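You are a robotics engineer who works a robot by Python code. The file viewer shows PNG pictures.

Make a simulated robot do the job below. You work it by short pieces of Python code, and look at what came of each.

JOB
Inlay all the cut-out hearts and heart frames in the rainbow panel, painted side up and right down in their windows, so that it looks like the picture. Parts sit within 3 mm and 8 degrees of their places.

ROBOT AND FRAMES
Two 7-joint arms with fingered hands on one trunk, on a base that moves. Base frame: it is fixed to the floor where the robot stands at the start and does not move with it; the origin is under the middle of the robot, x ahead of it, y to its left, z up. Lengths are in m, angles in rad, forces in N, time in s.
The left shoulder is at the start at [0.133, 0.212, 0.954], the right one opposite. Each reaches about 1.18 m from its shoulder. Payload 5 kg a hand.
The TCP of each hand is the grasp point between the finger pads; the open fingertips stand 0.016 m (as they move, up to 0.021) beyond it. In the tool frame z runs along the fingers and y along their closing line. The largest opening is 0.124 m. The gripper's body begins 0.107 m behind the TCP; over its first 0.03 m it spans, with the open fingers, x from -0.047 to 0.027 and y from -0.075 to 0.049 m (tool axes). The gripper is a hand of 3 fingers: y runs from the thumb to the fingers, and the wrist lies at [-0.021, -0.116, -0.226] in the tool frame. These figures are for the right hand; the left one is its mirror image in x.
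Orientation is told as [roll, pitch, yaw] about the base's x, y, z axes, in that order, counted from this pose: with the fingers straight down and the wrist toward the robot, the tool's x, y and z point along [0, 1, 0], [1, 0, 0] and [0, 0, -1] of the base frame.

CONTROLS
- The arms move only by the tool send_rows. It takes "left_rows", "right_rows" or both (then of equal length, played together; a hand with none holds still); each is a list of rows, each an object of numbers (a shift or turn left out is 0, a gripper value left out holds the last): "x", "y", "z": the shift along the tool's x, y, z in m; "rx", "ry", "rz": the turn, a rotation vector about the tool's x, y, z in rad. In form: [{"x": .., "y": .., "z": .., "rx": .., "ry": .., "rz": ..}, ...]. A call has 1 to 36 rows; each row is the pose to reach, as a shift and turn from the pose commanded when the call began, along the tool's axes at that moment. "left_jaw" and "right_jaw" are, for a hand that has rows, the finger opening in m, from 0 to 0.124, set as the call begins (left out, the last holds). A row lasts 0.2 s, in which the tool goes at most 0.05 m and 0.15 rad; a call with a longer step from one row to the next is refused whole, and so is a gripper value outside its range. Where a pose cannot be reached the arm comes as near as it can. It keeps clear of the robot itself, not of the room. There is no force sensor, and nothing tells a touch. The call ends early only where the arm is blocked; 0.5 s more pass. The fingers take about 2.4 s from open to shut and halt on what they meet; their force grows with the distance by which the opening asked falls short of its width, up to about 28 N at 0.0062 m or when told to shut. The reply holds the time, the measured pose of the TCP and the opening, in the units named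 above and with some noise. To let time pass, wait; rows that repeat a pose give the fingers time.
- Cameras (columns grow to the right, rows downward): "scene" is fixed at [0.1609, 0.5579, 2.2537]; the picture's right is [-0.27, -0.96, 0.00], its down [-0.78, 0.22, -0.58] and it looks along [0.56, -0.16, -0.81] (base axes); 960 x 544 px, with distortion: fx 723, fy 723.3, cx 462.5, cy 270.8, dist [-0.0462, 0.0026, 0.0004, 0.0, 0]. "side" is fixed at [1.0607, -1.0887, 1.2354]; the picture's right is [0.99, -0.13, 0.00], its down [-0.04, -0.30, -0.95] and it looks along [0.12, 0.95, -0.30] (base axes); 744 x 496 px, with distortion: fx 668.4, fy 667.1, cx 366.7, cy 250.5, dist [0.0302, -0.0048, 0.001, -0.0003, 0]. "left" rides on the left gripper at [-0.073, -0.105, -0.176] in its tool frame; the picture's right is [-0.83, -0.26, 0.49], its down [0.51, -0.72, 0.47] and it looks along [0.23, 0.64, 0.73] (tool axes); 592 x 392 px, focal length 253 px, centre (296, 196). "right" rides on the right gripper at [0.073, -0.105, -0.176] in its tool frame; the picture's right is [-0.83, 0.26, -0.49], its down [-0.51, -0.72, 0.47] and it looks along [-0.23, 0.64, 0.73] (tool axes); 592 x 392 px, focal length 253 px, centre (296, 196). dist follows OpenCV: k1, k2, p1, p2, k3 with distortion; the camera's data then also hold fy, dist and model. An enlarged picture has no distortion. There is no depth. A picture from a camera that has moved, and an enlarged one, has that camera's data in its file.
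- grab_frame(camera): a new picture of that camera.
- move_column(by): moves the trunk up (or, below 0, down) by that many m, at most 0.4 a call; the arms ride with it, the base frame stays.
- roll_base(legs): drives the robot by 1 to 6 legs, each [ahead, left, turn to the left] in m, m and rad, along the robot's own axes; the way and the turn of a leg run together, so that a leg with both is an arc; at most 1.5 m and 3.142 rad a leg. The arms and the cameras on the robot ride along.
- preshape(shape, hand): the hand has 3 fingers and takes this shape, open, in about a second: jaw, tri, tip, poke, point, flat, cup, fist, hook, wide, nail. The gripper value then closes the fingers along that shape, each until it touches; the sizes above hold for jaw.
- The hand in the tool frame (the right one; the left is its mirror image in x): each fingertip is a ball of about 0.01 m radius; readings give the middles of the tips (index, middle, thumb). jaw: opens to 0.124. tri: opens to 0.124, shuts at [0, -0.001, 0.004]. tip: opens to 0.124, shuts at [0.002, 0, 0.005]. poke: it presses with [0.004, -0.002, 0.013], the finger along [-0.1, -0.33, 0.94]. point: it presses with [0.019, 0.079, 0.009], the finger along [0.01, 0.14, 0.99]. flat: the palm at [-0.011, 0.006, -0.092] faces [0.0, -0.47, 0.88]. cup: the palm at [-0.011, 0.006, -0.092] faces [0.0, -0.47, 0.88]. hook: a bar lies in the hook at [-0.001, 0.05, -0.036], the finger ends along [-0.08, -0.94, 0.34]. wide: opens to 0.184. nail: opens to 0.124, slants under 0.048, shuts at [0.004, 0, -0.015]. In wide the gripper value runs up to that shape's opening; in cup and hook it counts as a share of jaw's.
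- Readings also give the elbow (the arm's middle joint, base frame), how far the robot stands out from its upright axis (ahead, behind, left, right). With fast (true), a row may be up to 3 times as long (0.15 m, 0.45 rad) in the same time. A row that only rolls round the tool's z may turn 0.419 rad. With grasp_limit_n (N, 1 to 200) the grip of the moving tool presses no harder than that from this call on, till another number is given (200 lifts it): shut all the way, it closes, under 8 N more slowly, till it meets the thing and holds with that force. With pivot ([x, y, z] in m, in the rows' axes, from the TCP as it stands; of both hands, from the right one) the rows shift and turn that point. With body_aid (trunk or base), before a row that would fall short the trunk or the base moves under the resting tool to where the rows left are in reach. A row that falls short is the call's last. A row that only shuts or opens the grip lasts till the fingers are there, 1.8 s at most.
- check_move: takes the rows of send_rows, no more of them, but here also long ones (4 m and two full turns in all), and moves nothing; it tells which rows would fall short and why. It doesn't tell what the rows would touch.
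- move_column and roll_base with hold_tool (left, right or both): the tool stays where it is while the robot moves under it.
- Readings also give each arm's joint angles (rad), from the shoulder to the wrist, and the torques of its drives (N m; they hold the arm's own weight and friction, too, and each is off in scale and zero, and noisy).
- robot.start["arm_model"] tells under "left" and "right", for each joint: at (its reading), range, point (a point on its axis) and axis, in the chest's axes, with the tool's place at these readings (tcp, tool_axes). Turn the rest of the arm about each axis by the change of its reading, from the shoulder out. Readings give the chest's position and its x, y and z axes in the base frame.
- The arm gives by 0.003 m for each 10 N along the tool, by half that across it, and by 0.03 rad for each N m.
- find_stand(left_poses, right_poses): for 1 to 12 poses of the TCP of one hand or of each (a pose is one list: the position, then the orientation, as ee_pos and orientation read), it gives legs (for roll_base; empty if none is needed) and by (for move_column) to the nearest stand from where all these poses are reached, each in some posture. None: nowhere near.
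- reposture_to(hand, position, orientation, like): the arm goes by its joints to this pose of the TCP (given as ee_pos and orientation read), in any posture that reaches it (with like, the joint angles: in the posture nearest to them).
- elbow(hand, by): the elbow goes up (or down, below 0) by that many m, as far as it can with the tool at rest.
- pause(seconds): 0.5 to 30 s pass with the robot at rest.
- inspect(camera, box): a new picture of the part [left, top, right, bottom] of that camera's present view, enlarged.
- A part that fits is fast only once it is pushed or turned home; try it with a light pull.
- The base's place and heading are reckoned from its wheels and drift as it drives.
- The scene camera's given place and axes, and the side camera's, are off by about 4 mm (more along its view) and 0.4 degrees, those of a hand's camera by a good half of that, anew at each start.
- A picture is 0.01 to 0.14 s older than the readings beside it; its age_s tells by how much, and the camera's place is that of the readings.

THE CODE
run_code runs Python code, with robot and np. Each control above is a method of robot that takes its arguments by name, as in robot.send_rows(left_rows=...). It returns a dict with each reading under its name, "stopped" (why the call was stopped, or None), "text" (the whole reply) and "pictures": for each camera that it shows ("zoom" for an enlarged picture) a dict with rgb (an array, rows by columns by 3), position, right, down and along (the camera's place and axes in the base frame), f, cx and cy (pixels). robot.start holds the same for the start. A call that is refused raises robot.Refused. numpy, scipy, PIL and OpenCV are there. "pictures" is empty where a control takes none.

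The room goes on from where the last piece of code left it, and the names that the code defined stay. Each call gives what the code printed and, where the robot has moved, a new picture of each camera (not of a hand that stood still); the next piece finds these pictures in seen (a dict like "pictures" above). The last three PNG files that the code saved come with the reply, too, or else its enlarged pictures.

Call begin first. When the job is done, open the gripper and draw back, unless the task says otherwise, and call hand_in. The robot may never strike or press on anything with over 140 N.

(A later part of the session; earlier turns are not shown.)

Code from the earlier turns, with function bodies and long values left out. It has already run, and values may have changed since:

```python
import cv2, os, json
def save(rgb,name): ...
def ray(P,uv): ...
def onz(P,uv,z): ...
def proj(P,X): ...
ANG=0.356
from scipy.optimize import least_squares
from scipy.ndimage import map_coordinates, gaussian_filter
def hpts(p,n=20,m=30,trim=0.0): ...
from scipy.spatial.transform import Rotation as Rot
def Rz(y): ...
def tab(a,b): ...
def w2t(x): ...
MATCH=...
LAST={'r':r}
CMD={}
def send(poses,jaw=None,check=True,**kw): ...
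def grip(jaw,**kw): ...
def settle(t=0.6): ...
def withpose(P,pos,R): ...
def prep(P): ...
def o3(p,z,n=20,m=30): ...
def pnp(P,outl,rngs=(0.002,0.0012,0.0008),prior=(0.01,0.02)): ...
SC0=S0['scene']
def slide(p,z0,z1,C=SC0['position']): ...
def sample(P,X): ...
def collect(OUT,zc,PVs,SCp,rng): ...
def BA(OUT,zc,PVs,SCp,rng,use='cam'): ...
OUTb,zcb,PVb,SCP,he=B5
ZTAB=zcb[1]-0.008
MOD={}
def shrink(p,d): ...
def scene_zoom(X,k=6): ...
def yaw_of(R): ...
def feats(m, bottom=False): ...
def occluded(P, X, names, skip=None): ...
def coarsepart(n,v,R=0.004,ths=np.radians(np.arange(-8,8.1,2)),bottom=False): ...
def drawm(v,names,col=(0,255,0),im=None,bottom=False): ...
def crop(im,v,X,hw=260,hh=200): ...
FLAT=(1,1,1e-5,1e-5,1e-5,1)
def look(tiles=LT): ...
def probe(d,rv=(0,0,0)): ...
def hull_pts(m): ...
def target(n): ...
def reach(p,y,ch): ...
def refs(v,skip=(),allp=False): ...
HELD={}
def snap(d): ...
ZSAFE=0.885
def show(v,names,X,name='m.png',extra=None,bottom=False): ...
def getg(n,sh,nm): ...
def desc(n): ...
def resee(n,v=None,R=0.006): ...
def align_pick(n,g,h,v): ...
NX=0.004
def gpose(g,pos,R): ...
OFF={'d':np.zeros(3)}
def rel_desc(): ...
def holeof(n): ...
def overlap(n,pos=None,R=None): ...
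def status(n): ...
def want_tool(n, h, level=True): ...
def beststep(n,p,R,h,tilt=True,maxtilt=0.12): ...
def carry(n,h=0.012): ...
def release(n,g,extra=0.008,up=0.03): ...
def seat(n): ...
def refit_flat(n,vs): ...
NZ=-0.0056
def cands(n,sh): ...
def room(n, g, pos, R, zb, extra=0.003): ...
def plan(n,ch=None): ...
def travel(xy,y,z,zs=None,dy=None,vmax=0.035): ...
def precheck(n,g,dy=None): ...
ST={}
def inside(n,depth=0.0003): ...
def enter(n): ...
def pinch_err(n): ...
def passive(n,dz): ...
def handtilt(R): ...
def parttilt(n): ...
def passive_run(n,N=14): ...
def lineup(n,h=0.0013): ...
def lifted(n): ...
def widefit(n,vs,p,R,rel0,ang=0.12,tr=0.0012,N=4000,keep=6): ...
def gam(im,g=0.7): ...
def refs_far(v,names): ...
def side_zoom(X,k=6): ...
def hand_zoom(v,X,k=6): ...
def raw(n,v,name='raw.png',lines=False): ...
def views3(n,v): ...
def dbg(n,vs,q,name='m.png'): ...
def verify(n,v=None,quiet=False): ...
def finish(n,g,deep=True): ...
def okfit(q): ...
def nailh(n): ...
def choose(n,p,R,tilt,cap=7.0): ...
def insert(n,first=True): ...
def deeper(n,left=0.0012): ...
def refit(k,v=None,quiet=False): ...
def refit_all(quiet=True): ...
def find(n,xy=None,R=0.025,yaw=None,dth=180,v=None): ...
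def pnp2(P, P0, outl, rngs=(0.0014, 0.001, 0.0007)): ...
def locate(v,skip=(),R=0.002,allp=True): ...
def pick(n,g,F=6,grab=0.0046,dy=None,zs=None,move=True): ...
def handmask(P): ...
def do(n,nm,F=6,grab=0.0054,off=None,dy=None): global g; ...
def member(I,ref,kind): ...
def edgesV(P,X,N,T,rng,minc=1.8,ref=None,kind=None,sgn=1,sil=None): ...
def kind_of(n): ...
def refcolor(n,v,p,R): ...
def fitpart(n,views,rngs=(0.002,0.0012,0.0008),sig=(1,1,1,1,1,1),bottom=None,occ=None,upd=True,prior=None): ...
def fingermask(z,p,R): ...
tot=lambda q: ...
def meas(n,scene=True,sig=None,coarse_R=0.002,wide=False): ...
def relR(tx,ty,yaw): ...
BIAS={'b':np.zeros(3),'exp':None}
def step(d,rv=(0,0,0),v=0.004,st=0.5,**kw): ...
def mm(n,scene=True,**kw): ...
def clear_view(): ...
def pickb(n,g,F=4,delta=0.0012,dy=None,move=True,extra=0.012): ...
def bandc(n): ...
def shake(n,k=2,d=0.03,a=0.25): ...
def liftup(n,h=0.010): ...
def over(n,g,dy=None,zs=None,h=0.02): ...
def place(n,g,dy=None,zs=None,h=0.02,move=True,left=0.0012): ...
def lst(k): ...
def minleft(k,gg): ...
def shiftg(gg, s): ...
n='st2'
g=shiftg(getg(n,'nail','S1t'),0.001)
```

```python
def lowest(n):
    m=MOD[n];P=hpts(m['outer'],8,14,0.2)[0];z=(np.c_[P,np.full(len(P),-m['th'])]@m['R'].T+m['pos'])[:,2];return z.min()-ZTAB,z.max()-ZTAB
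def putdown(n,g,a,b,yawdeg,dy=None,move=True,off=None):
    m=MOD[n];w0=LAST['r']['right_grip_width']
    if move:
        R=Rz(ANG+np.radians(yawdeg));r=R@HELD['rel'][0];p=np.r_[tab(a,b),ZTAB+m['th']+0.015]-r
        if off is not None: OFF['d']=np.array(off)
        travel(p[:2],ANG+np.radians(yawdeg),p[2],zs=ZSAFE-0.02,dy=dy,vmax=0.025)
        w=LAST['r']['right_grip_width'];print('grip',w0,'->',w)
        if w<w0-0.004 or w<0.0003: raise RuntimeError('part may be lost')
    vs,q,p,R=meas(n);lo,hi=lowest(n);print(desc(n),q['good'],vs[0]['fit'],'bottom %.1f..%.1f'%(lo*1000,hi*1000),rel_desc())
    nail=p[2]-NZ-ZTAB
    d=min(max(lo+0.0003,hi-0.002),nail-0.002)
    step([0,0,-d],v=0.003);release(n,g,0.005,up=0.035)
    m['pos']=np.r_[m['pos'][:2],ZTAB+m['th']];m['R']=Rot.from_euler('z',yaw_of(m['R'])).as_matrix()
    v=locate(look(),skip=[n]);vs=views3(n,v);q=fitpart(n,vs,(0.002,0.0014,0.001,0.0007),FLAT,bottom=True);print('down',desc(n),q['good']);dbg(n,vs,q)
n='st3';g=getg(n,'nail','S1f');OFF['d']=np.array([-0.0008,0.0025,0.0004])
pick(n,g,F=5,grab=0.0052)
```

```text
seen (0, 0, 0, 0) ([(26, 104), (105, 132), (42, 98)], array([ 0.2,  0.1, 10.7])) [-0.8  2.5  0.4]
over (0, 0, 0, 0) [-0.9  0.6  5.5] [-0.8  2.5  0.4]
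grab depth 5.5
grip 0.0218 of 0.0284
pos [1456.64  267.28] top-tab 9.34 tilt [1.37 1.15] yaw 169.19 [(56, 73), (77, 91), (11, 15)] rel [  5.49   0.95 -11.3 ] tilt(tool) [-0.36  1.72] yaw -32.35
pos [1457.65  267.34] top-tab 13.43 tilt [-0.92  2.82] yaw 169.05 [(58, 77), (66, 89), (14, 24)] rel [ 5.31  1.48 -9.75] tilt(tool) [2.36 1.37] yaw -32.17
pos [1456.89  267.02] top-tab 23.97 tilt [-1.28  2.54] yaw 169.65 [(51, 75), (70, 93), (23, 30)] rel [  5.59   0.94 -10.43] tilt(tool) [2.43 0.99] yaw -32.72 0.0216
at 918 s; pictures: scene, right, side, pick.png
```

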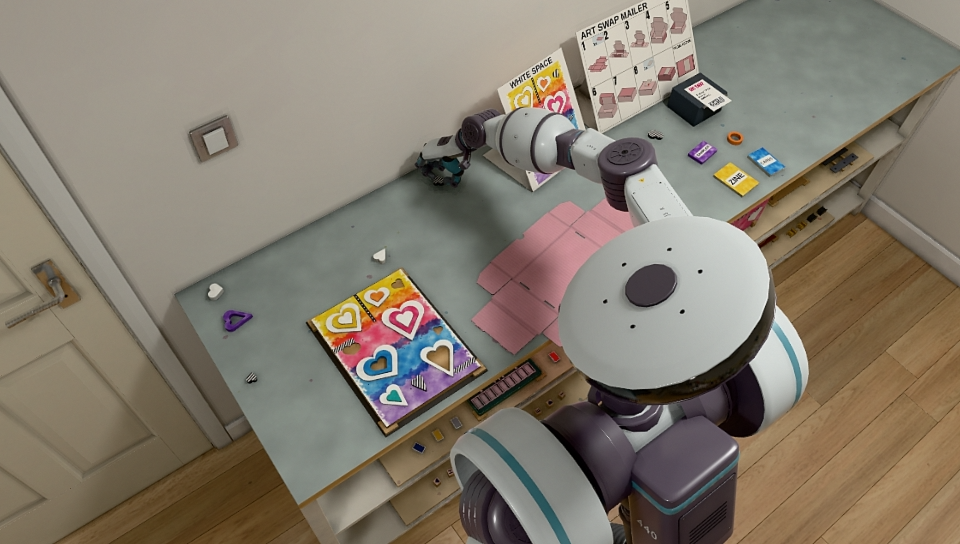

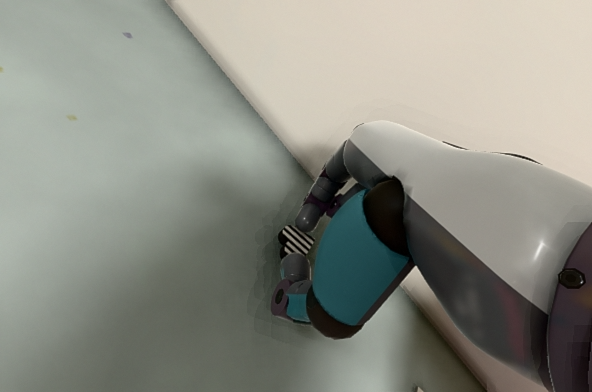

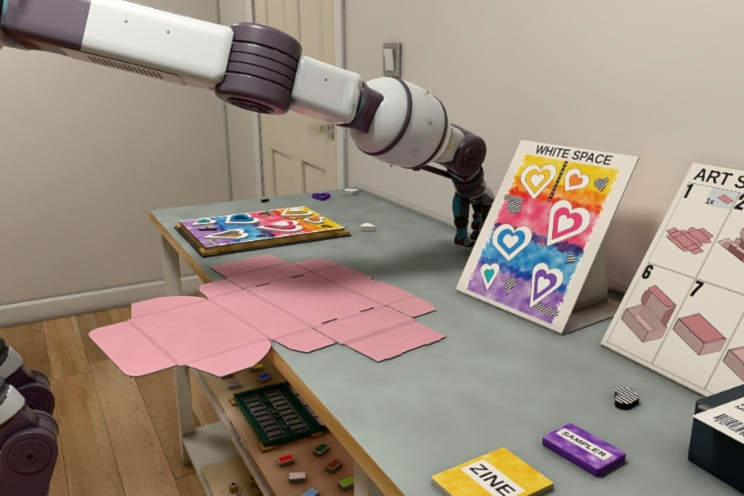

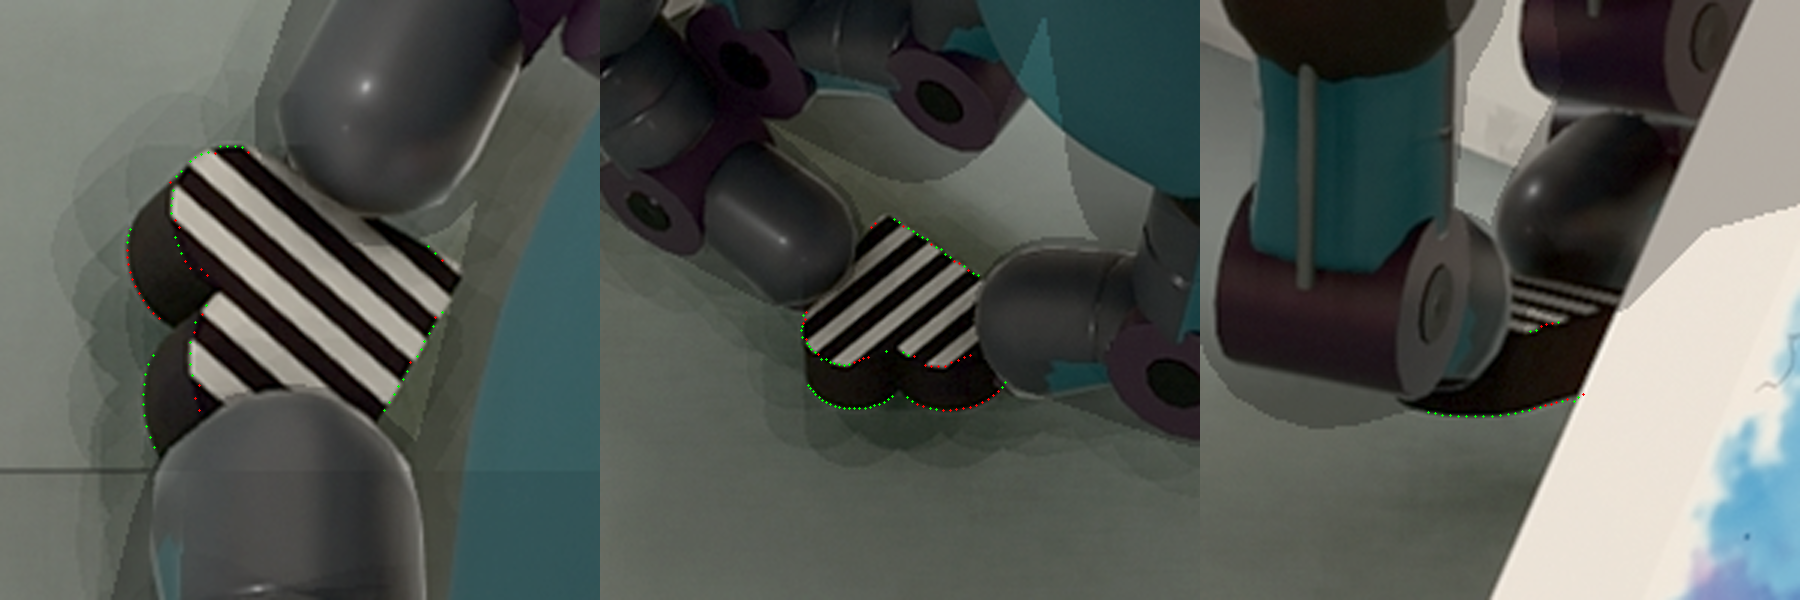

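```python
putdown(n,g,0.33,0.60,-20,off=[-0.0005,0.0012,0.0004]);lst('st3')
```

```text
grip 0.0216 -> 0.0203
pos [1210.86  305.42] top-tab 25.11 tilt [0.24 5.07] yaw 123.94 [(47, 75), (7, 29), (71, 84)] (0.09, 205, 205, 207) bottom 13.9..16.4 rel [  5.95   0.63 -10.  ] tilt(tool) [5.39 0.5 ] yaw -33.53
down pos [1209.92  303.9 ] top-tab 9.89 tilt [-0. -0.] yaw 123.27 [(55, 104), (52, 61), (73, 130)]
   st3 LL+ -168 -> 113 w 30.8 com 3.6 room 50 None / -10 Forange row 9, 10, 11, 12, 13, 14, 15, 16, 17, 18 (row 9: joint 6, 7 at its e
   st3 LL- 12 -> -67 w 30.8 com -3.6 room 50 None / -10 Forange OK
   st3 S1f -22 -> -101 w 28.4 com 0.5 room 50 None / -10 Forange OK
   st3 S1t 158 -> 79 w 28.4 com -0.5 room 50 None / -10 Forange OK
   st3 S2f -124 -> 156 w 27.0 com -2.8 room 50 None / 9 pink OK
   st3 S2t 56 -> -24 w 27.0 com 2.8 room 50 None / 8 pink OK
at 932 s; pictures: scene, right, side, m.png
```

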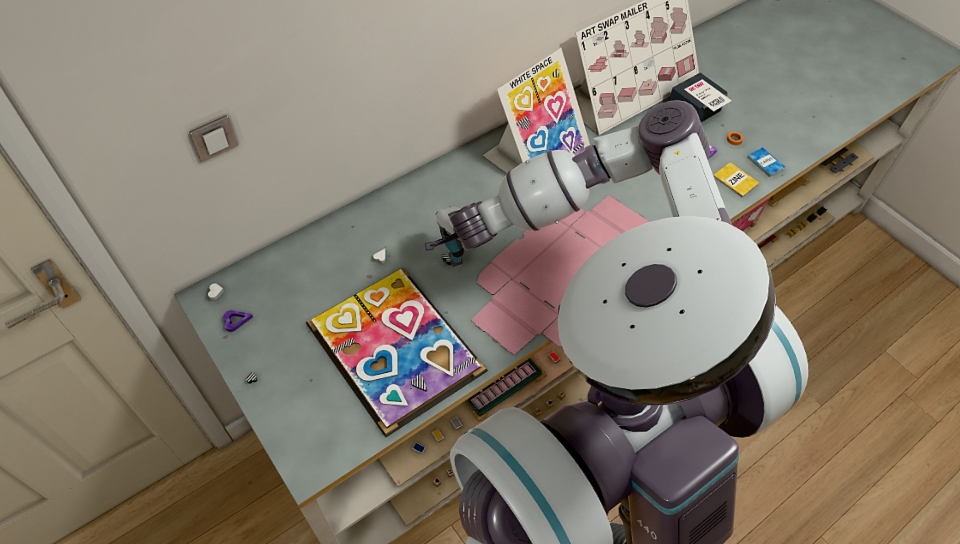

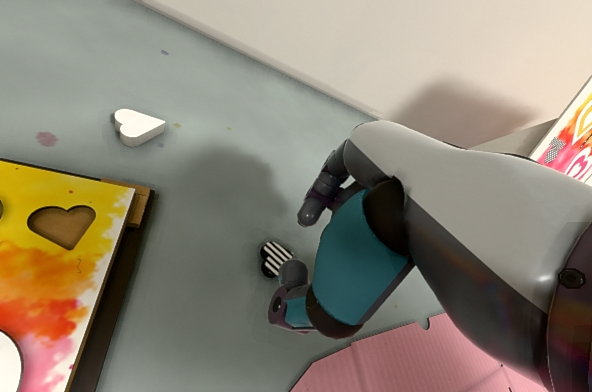

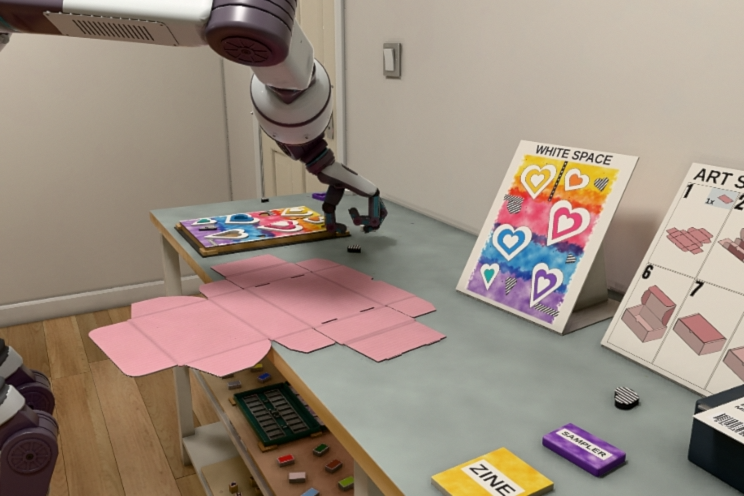

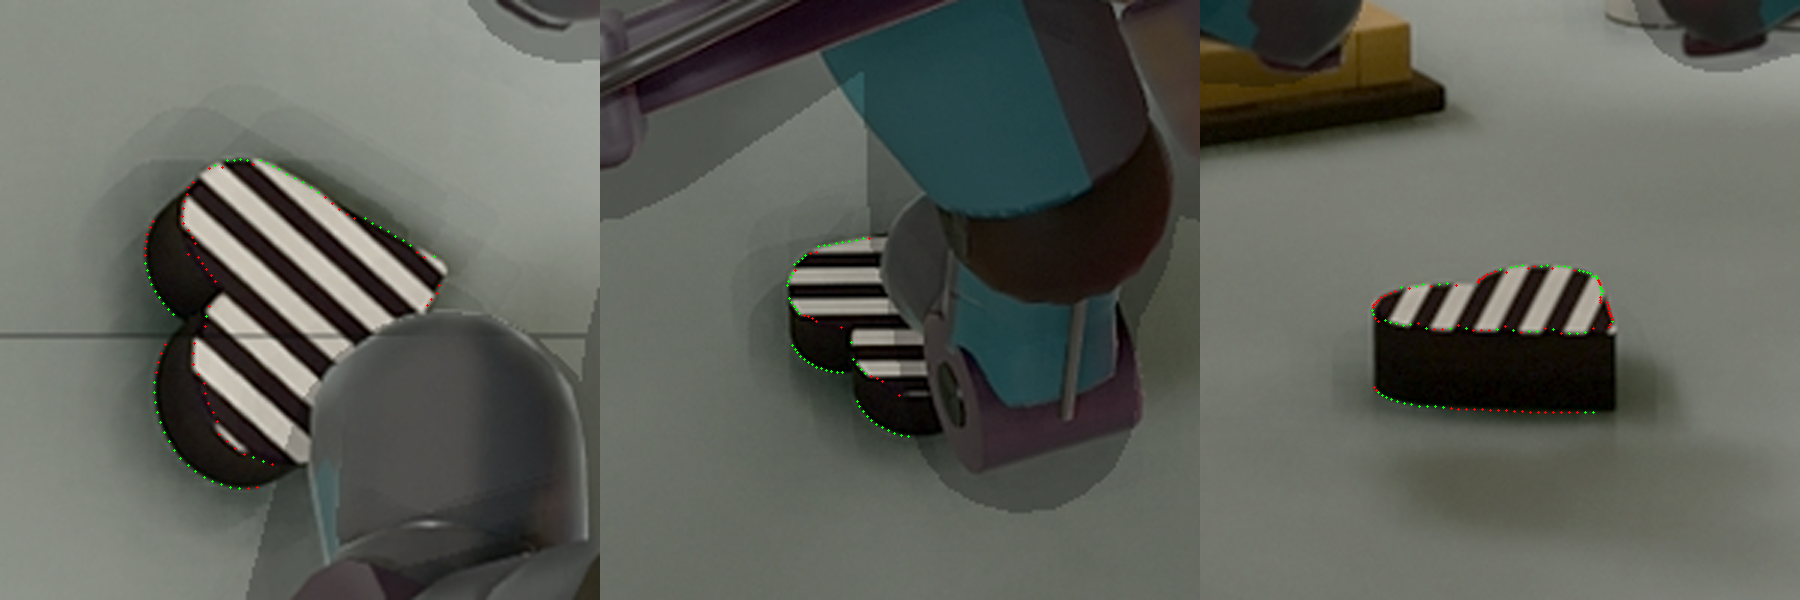

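```python
g=shiftg(getg(n,'nail','S2t'),0.001)
pick(n,g,F=5,grab=0.0052)
if lifted(n) and parttilt(n)<0.2: over(n,g);mm(n,wide=True);dbg(n,ST['vs'],ST['q'])
```

```text
seen (0.16, 1064, 1172, 1191) ([(81, 99), (94, 129), (69, 130)], array([ 0.1, -0.1,  1. ])) [-0.   0.5  0.1]
over (0.16, 916, 1025, 1032) [-0.4  0.5  4.1] [0.3 1.  0.2]
grab depth 4.9
grip 0.0198 of 0.027
pos [1209.81  302.5 ] top-tab 9.73 tilt [2.26 1.05] yaw 123.33 [(44, 67), (69, 83), (20, 24)] rel [  4.99  -3.45 -10.24] tilt(tool) [-2.17  1.7 ] yaw 42.73
pos [1210.15  301.33] top-tab 11.75 tilt [ 0.39 -2.01] yaw 123.03 [(27, 62), (64, 97), (28, 41)] rel [ 4.38 -4.24 -8.13] tilt(tool) [-1.1  -1.73] yaw 43.02
pos [1210.21  301.38] top-tab 21.80 tilt [ 1.98 -3.63] yaw 122.39 [(28, 65), (60, 96), (29, 41)] rel [ 4.   -4.36 -7.63] tilt(tool) [-3.03 -2.9 ] yaw 43.69 0.0202
grip 0.0202 -> 0.0001
Traceback (most recent call last):
  File "code96", line 3, in <module>
    if lifted(n) and parttilt(n)<0.2: over(n,g);mm(n,wide=True);dbg(n,ST['vs'],ST['q'])
                                      ~~~~^^^^^
  File "code77", line 6, in over
    if w<w0-0.004 or w<0.0003: raise RuntimeError('part may be lost')
                               ^^^^^^^^^^^^^^^^^^^^^^^^^^^^^^^^^^^^^^
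RuntimeError: part may be lost
at 955 s; pictures: scene, right, side, pick.png
```

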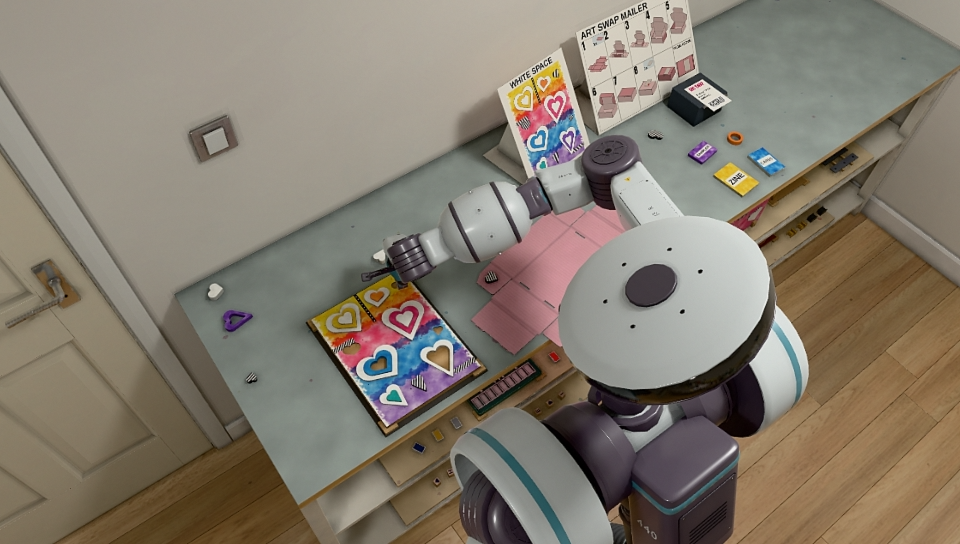

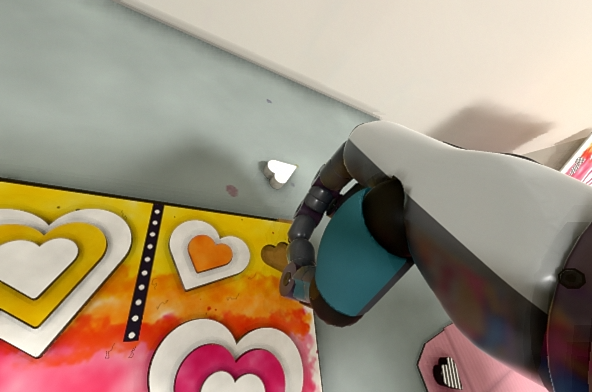

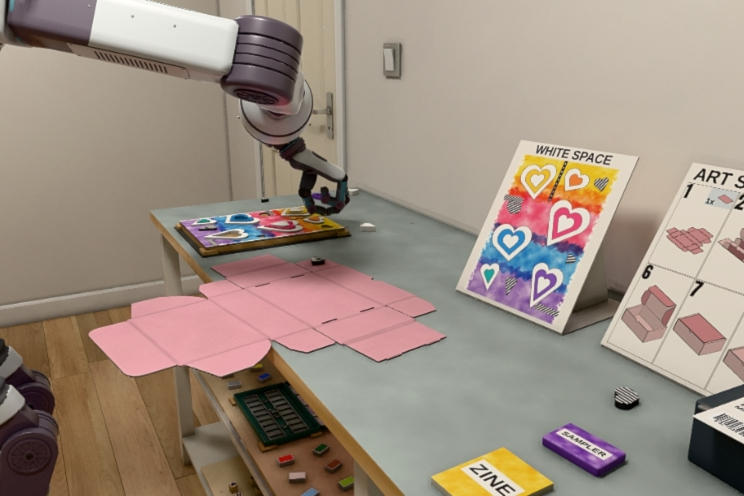

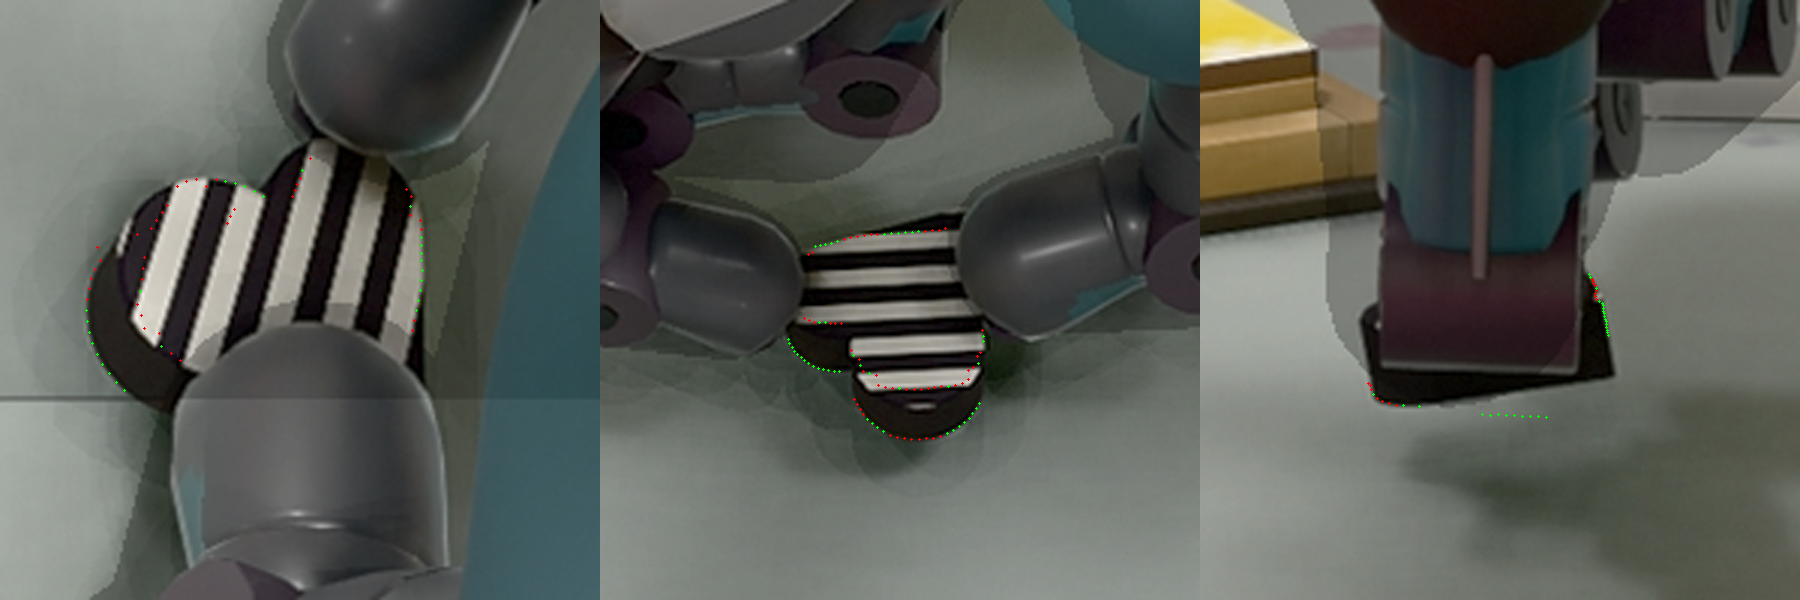

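```python
HELD.clear();grip(0.035);travel(tab(0.2,0.25),ANG+0.9,0.885)
v=seen['scene'];X=onz(withpose(SC0,*SCP),np.array([[491,277.]]),ZTAB+0.012)[0];print(X,w2t(X[:2]))
s=scene_zoom(X);sd=side_zoom(X)
save(np.hstack([cv2.resize(gam(crop(z,zz,X,150,120)),None,fx=3,fy=3,interpolation=cv2.INTER_CUBIC) for z,zz in ((s['rgb'],s),(sd['rgb'],sd))]),'a.png')
```

```text
[1.1229 0.2208 0.8136] [0.217  0.6479]
at 963 s; pictures: scene, right, side, a.png
```

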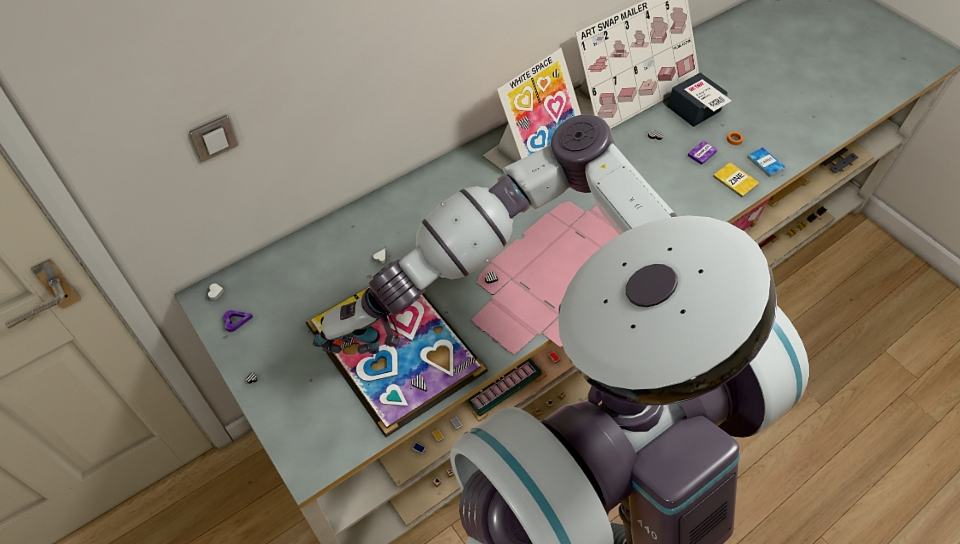

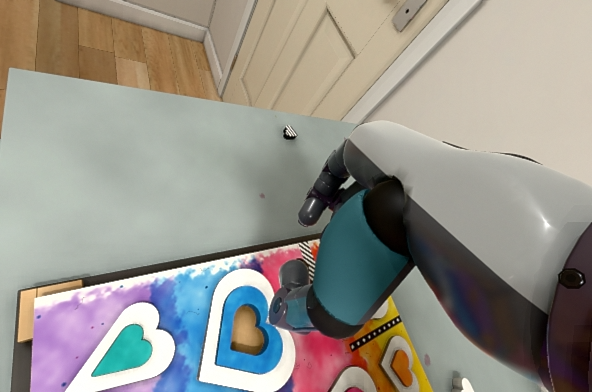

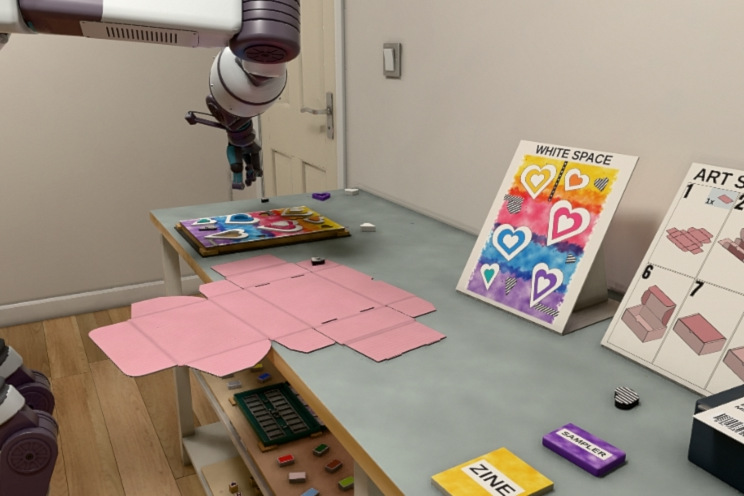

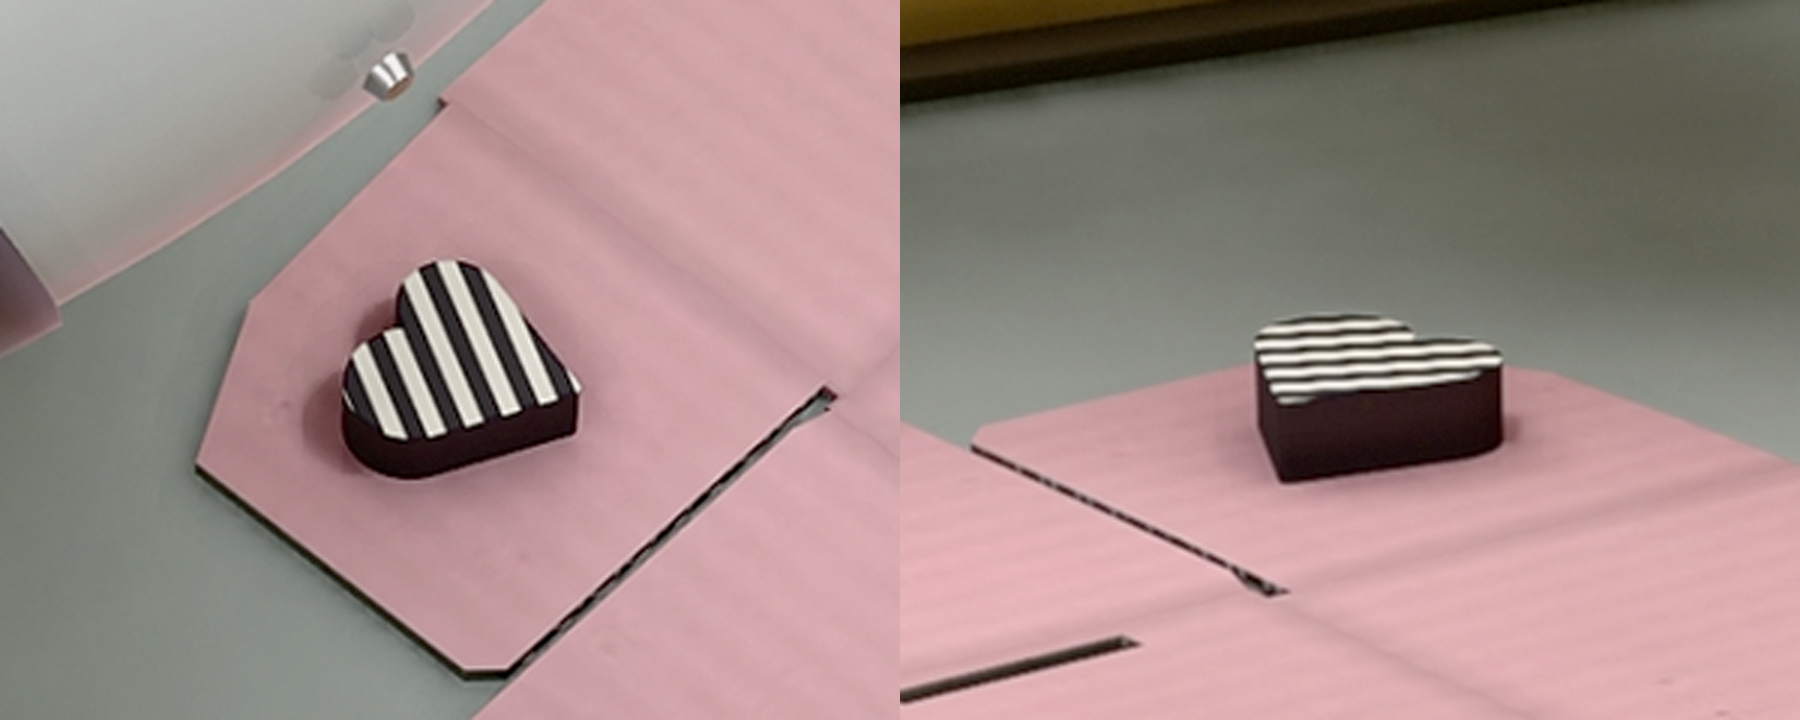

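```python
def lum(v):
    if '_l' not in v: prep(v);v['_l']=v['_f']@np.array([0.3,0.5,0.2],np.float32)
    return v['_l']
def sampl(v,X):
    sh=X.shape[:-1];uv=proj(v,X.reshape(-1,3));L=lum(v);h,w=L.shape
    I=map_coordinates(L,[uv[:,1],uv[:,0]],order=1,mode='nearest')
    ok=(uv[:,0]>2)&(uv[:,0]<w-3)&(uv[:,1]>2)&(uv[:,1]<h-3)
    if 'mask' in v: ok&=~v['mask'][np.clip(uv[:,1].astype(int),0,h-1),np.clip(uv[:,0].astype(int),0,w-1)]
    return I.reshape(sh),ok.reshape(sh),uv.reshape(sh+(2,))
def insidepts(m,P,mar):
    C=(hpts(m['outer'],30,40)[0]*1000).astype(np.float32)
    return np.array([cv2.pointPolygonTest(C,(float(x*1000),float(y*1000)),True) for x,y in P])>mar*1000
def learnstripes(k,v):
    m=MOD[k];gq=np.arange(-0.035,0.035,0.0004);P=np.array(np.meshgrid(gq,gq)).reshape(2,-1).T;P=P[insidepts(m,P,0.0012)]
    I=sampl(v,np.c_[P,0*P[:,0]]@m['R'].T+m['pos'])[0];I=I-I.mean();best=(0,)
    for a in np.radians(np.arange(0,180,1.0)):
        u=P@[np.cos(a),np.sin(a)];Ps=np.arange(0.004,0.009,0.00005);c=(np.exp(-2j*np.pi*u[None]/Ps[:,None])*I).mean(1);j=abs(c).argmax()
        if abs(c[j])>best[0]:best=(abs(c[j]),a,Ps[j],np.angle(c[j]))
    f=lambda x:x[3]*np.tanh(3*np.cos(2*np.pi*(P@[np.cos(x[0]),np.sin(x[0])])/x[1]+x[2])+x[5])+x[4]-I
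    s=least_squares(f,[best[1],best[2],best[3],best[0],0,0],x_scale=[0.01,1e-4,0.1,5,5,0.1]);x=s.x
    m['stripe']=(x[0],x[1],x[2]);m.pop('_sf',None);print(k,'stripes ang %.1f period %.2f phase %.2f amp %.0f duty %.2f rms %.1f'%(np.degrees(x[0]),x[1]*1000,x[2],x[3],x[5],np.sqrt(np.mean(s.fun**2))))
def sfeats(m):
    # X,N,polarity (sign of the brightness slope along N), kind: 0 stripe edge, 1 top/white, 2 top/black, 3 bottom
    if '_sf' in m: return m['_sf']
    a,Pd,ph=m['stripe'];nn=np.array([np.cos(a),np.sin(a)]);tt=np.array([-nn[1],nn[0]]);X=[];N=[];S=[];K=[]
    for j in range(-16,17):
        u=((np.pi/2+j*np.pi)-ph)*Pd/(2*np.pi);P=u*nn+np.arange(-0.04,0.04,0.0016)[:,None]*tt;P=P[insidepts(m,P,0.0015)]
        for p in P: X.append(np.r_[p,0]);N.append(np.r_[nn,0]);S.append(-1 if j%2==0 else 1);K.append(0)
    Xo,No=o3(m['outer'],0.0)
    for x,n_ in zip(Xo,No):
        c=[np.cos(2*np.pi*((x-e*n_)[:2]@nn)/Pd+ph) for e in (0,0.0009)]
        if min(c)>0.35: X.append(x);N.append(n_);S.append(-1);K.append(1)
        elif max(c)<-0.35: X.append(x);N.append(n_);S.append(1);K.append(2)
        X.append(x-[0,0,m['th']]);N.append(n_);S.append(1);K.append(3)
    m['_sf']=tuple(np.array(z) for z in (X,N,S,K));return m['_sf']
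def svis(v,Xw,Nw,K,rim):
    dv=v['position']-Xw;dv/=np.linalg.norm(dv,axis=1,keepdims=True);fc=(dv*Nw).sum(1)
    ok=(K<=1)|((K==2)&(fc<-0.05))|((K==3)&(fc>0.15)&(Xw[:,2]>rim+0.0015))
    return ok,dv
_fitpart0=globals().get('_fitpart0',fitpart)
def fitstripe(n,views,rngs=(0.0012,0.0008),sig=(1,1,1,1,1,1),bottom=None,occ=None,upd=True,prior=None):
    m=MOD[n];p0,Ra=(m['pos'].copy(),m['R'].copy()) if prior is None else prior
    x=np.r_[m['pos']-p0,Rot.from_matrix(m['R']@Ra.T).as_rotvec()];X,N,S,K=sfeats(m);sig=np.array(sig,float)
    occ=[k for k in MOD if not MOD[k]['win']];par=MOD[MATCH[n]]
    rim=par['pos'][2] if np.linalg.norm(par['pos'][:2]-m['pos'][:2])<0.02 else -1
    def pose(x): return p0+x[:3],Rot.from_rotvec(x[3:]).as_matrix()@Ra
    for rng in rngs:
        p,R=pose(x);L=[];NN=[];D=[];C=[];W=[];VI=[];GG=[];Xw,Nw=X@R.T+p,N@R.T;T=np.cross(R[:,2],Nw)
        for vi,v in enumerate(views):
            ok,dv=svis(v,Xw,Nw,K,rim);Ns=np.cross(T,dv);Ns/=np.linalg.norm(Ns,axis=1,keepdims=True);Ns*=np.sign((Ns*Nw).sum(1))[:,None];fs=(Ns*Nw).sum(1)
            rr=np.where(K==0,np.minimum(rng,0.8*m['stripe'][1]/2*fs),rng);s=np.linspace(-1,1,31)[None]*rr[:,None];Y=Xw[:,None]+s[...,None]*Ns[:,None]
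            I,o,uv=sampl(v,Y);I=(2*I+sampl(v,Y+0.00025*T[:,None])[0]+sampl(v,Y-0.00025*T[:,None])[0])/4
            px=np.linalg.norm(uv[:,-1]-uv[:,0],axis=1);ppm=px/(2000*rr);ok&=o.all(1)&~occluded(v,Xw,occ,n)
            ok&=(K!=0)|(ppm*fs*m['stripe'][1]*500>3.5)
            G=gaussian_filter(np.gradient(I,axis=1),(0,1.0),mode='nearest')*S[:,None]/(px[:,None]/30)
            k=(G*np.exp(-0.5*(s/(rr[:,None]*0.8))**2))[:,1:-1].argmax(1)+1;i=np.arange(len(X))
            for _ in range(8):
                k=np.clip(k,1,29);k=k+np.where(G[i,k+1]>G[i,k],1,np.where(G[i,k-1]>G[i,k],-1,0))
            gq=G[i,k];found=(k>0)&(k<30)&(gq>np.where(K==0,5,2.5))
            A=G>0.6*gq[:,None];idx=np.arange(31)[None]
            lo=np.where(~A&(idx<k[:,None]),idx,-1).max(1);hi=np.where(~A&(idx>k[:,None]),idx,31).min(1)
            ww=np.where((idx>lo[:,None])&(idx<hi[:,None]),G-0.55*gq[:,None],0);off=(ww*s).sum(1)/np.maximum(ww.sum(1),1e-9)
            ok&=found
            if ok.any():
                L.append(X[ok]);NN.append(N[ok]);D.append(ray(v,proj(v,Xw+off[:,None]*Ns)[ok]));C.append(np.tile(v['position'],(ok.sum(),1)));W.append((ppm*fs*np.where(K==0,1,0.7))[ok]);VI.append(np.full(ok.sum(),vi));GG.append((np.minimum(1,gq/8)*np.where(K==0,0.7,1))[ok])
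        if not L: return None
        L,NN,D,C,W,VI,GG=[np.concatenate(a) for a in (L,NN,D,C,W,VI,GG)]
        def res(x):
            p,R=pose(x);Cl=(C-p)@R;Dl=D@R;t=(L[:,2]-Cl[:,2])/Dl[:,2]
            return ((Cl+Dl*t[:,None]-L)*NN).sum(1)*1000*W
        def f(x):
            e=res(x);return np.r_[GG*np.sign(e)*0.5*np.sqrt(np.log1p((e/0.5)**2)),0.6*x/sig]
        sol=least_squares(f,x,x_scale=[1e-3]*3+[0.02]*3);x=sol.x
    r=res(x);p,R=pose(x)
    if upd: m['pos'],m['R']=p,R
    cov=np.linalg.inv(sol.jac.T@sol.jac)*0.36
    return dict(pos=p,R=R,x=x,good=[(int((GG*(abs(r)<0.6))[VI==i].sum()),int(GG[VI==i].sum())) for i in range(len(views))],sd=np.sqrt(np.diag(cov))*1000,dbg=(C,D,L,r,VI,GG))
def fitpart(n,*a,**k): return fitstripe(n,*a,**k) if 'stripe' in MOD[n] else _fitpart0(n,*a,**k)
n='st3';m=MOD[n]
vs,q=find(n,X[:2],R=0.008)
m['pos'][2]+=0.0015;m['pos'][:2]+=(s['position']-m['pos'])[:2]/(s['position']-m['pos'])[2]*0.0015
q=fitpart(n,[s,sd],(0.002,0.0014,0.001,0.0007),(1,1,1,1e-5,1e-5,1));print(desc(n),q['good'])
learnstripes(n,s)
q=fitpart(n,[s,sd],(0.001,0.0007),(1,1,1,1e-5,1e-5,1));print(desc(n),q['good']);dbg(n,[s,sd],q)
q=fitpart(n,[s,sd],(0.001,0.0007),upd=False);print(q['good'],q['x']*1000,q['sd'])
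```

```text
found st3 pos [1125.41  220.08] top-tab 9.90 tilt [ 0. -0.] yaw 51.23 [(113, 134), (14, 55)]
pos [1123.65  220.73] top-tab 12.63 tilt [0. 0.] yaw 51.25 [(114, 135), (71, 122)]
st3 stripes ang 41.6 period 5.38 phase -0.94 amp 81 duty -0.16 rms 8.3
pos [1123.61  220.74] top-tab 12.70 tilt [0. 0.] yaw 51.26 [(153, 153), (67, 68)]
[(153, 153), (67, 68)] [-0.0072  0.0016  0.018   4.8383  2.1832  0.3396] [0.0506 0.0324 0.0447 4.7614 5.3158 4.5633]
at 963 s; pictures: m.png
```

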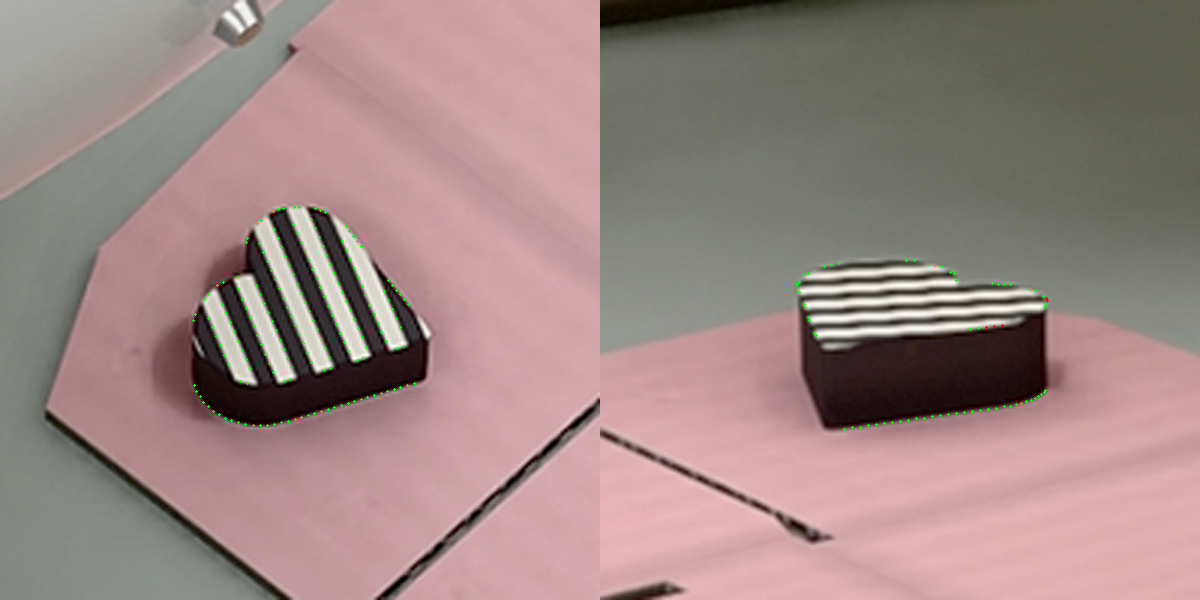

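```python
_widefit0=globals().get('_widefit0',widefit)
def widestripe(n,vs,p,R,rel0,ang=0.14,tr=0.0012,N=4000,keep=6):
    m=MOD[n];X,Nn,S,K=[a[::2] for a in sfeats(m)];rng=np.random.default_rng(int(LAST['r']['time_s']*10));piv=np.array([NX,0,-0.008]);c0,Ra=rel0
    KK=[svis(v,p+(c0+X@Ra.T)@R.T,Nn@Ra.T@R.T,K,-1)[0] for v in vs]
    def score(rv,t,w):
        dR=Rot.from_rotvec(rv).as_matrix();Rp=R@dR@Ra;pp=p+((dR@(c0-piv))+piv+t)@R.T;sc=0
        for v,k,wt in zip(vs,KK,(1,0.8,0.7)):
            Y=np.einsum('nij,kj->nki',Rp,X[k])+pp[:,None];Nw=np.einsum('nij,kj->nki',Rp,Nn[k])+np.einsum('ni,k->nki',Rp[:,:,2],-1.0*(K[k]==3))*0.7
            a,o1,_=sampl(v,Y+w*Nw);b,o2,_=sampl(v,Y-w*Nw);o=o1&o2
            sc=sc+wt*(np.tanh((a-b)*S[k]/25)*o*np.where(K[k]==0,0.5,1)).sum(1)/(o.sum(1)+0.15*k.sum())
        return sc,pp,Rp
    rv=rng.normal(size=(N,3))*ang*[1,1,0.5];t=rng.normal(size=(N,3))*tr;rv[:N//4]*=0.3;t[:N//4]*=0.3;rv[0]=0;t[0]=0
    for it,(w,s) in enumerate(((0.0011,0.25),(0.0008,0.1),(0.0005,0))):
        sc,pp,Rp=score(rv,t,w);i=np.argsort(-sc)
        if s: j=np.repeat(i[:40],50);rv=rv[j]+rng.normal(size=(len(j),3))*ang*s;t=t[j]+rng.normal(size=(len(j),3))*tr*s*1.5
    best=None
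    for j in i[:keep*8:8]:
        m['pos'],m['R']=pp[j].copy(),Rp[j].copy();q=fitpart(n,vs,(0.0012,0.0009,0.0007),(0.004,0.004,0.004,0.15,0.15,0.15))
        if q is not None and (best is None or tot(q)>tot(best)): best=q
    m['pos'],m['R']=best['pos'],best['R'];return best
def widefit(n,*a,**k): return widestripe(n,*a,**k) if 'stripe' in MOD[n] else _widefit0(n,*a,**k)
ims=[]
for k in ['st1','st4']:
    X=MOD[k]['pos'];s=scene_zoom(X);q=fitpart(k,[s],(0.001,0.0007),FLAT);learnstripes(k,s);q=fitpart(k,[s],(0.001,0.0007),FLAT);print(k,q['good'],q['x']*1000);dbg(k,[s],q,k+'.png')
lst('st3')
```

```text
st1 stripes ang 48.0 period 5.39 phase -1.40 amp 82 duty -0.15 rms 7.1
st1 [(108, 108)] [ 0.0281  0.0215 -0.      0.     -0.      0.5153]
st4 stripes ang 41.4 period 5.37 phase -2.46 amp 78 duty -0.12 rms 12.4
st4 [(200, 200)] [ 0.01   -0.0071 -0.      0.      0.     -0.032 ]
   st3 LL+ 120 -> 113 w 30.8 com 3.6 room 50 None / -10 Forange OK
   st3 LL- -60 -> -67 w 30.8 com -3.6 room 50 None / -10 Forange OK
   st3 S1f -94 -> -101 w 28.4 com 0.5 room 50 None / -10 Forange OK
   st3 S1t 86 -> 79 w 28.4 com -0.5 room 50 None / -10 Forange OK
   st3 S2f 164 -> 156 w 27.0 com -2.8 room 50 None / 9 pink OK
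   st3 S2t -16 -> -24 w 27.0 com 2.8 room 50 None / 8 pink OK
at 963 s; pictures: scene, side, st1.png, st4.png
```

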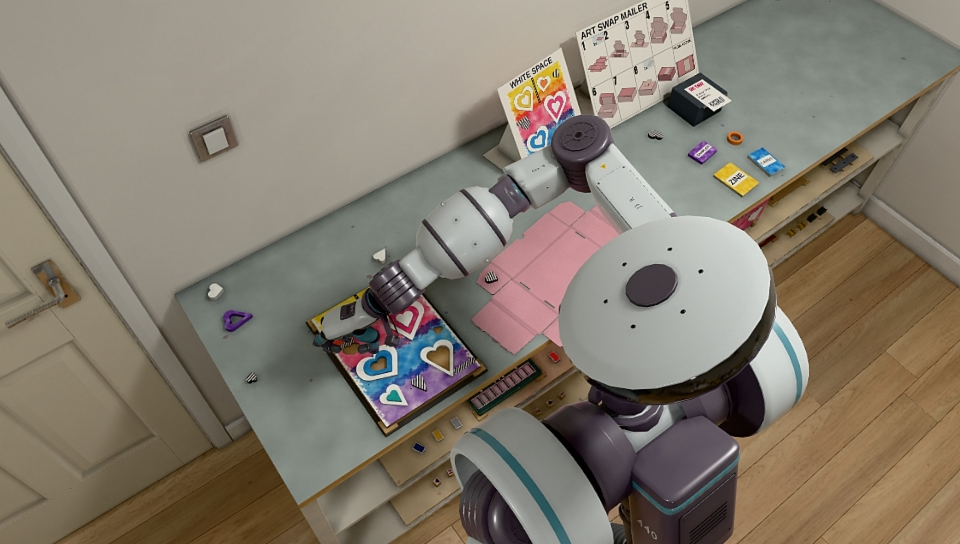

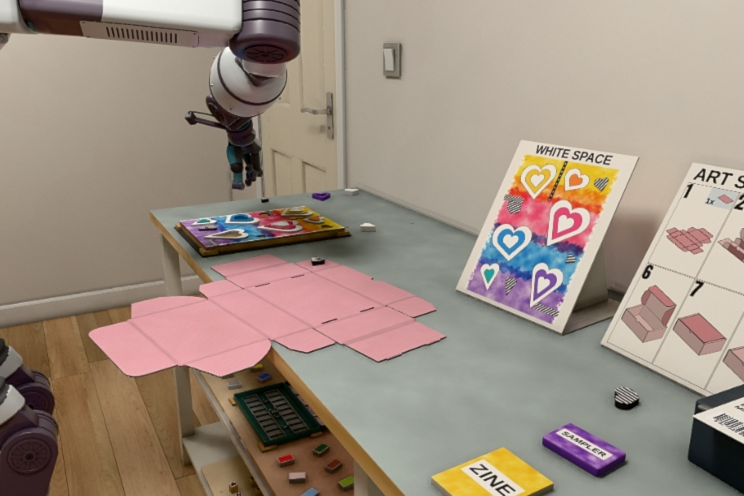

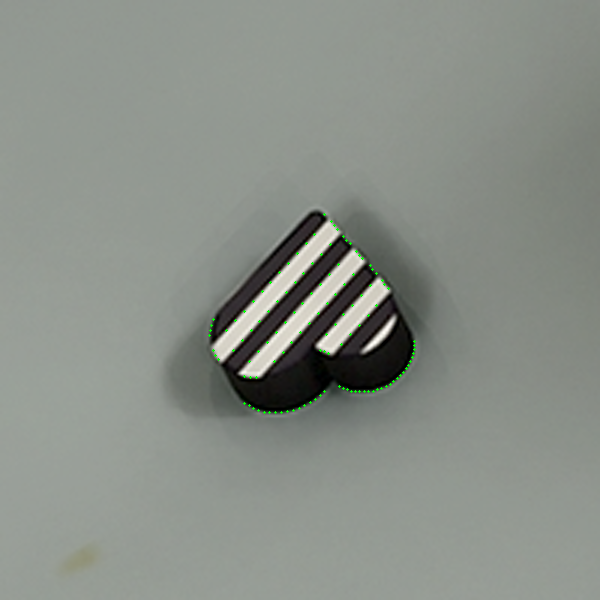

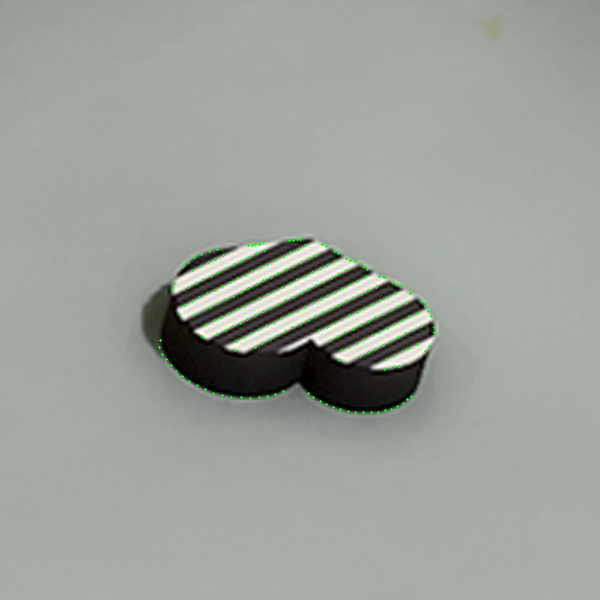

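```python
def liftup(n,h=0.004,test=True):
    HELD['n']=n;BIAS['exp']=None;vs,q,p,R=meas(n);print(desc(n),q['good'],rel_desc())
    step([0,0,0.005],v=0.0025);vs,q,p,R=meas(n,wide='stripe' in MOD[n]);print(desc(n),q['good'],rel_desc(),LAST['r']['right_grip_width'])
    if test and LAST['r']['right_grip_width']>0.0003:
        p0,Ra=CMD['p'].copy(),CMD['R'].copy();s=(1-np.cos(2*np.pi*np.arange(1,15)/14))/2
        send([(p0+np.array([0,0,h])*t,Rot.from_euler('z',-0.15*t).as_matrix()@Ra) for t in s],check=False);settle(0.5)
        vs,q,p,R=meas(n);print(desc(n),q['good'],rel_desc(),LAST['r']['right_grip_width'])
    dbg(n,vs,q,'pick.png')
g=getg(n,'nail','S1t');OFF['d']=np.array([0,0.001,0.0004])
pick(n,g,F=5,grab=0.0054)
```

```text
seen (0.14, 1663, 1749, 1761) ([(86, 86), (148, 148), (64, 65)], array([ 0. ,  0. , -1.5])) [1.6 2.3 0.8]
over (0.14, 1603, 1704, 1721) [0.1 0.8 4. ] [0.5 1.3 0.4]
grab depth 5.0
grip 0.0218 of 0.0284
pos [1124.43  219.48] top-tab 12.80 tilt [-0.58 -0.36] yaw 52.41 [(80, 83), (117, 119), (17, 17)] rel [  3.08  -2.77 -10.08] tilt(tool) [ 0.85 -0.09] yaw 144.44
pos [1123.78  219.92] top-tab 15.64 tilt [-3.99  0.62] yaw 55.80 [(76, 79), (100, 100), (34, 34)] rel [ 3.79 -2.72 -9.14] tilt(tool) [3.81 1.84] yaw 141.02 0.0212
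pos [1123.39  219.97] top-tab 15.88 tilt [-3.72  0.61] yaw 55.82 [(61, 64), (122, 123), (41, 43)] rel [ 3.97 -2.67 -9.06] tilt(tool) [3.75 1.91] yaw 140.75 0.0212
at 980 s; pictures: scene, right, side, pick.png
```

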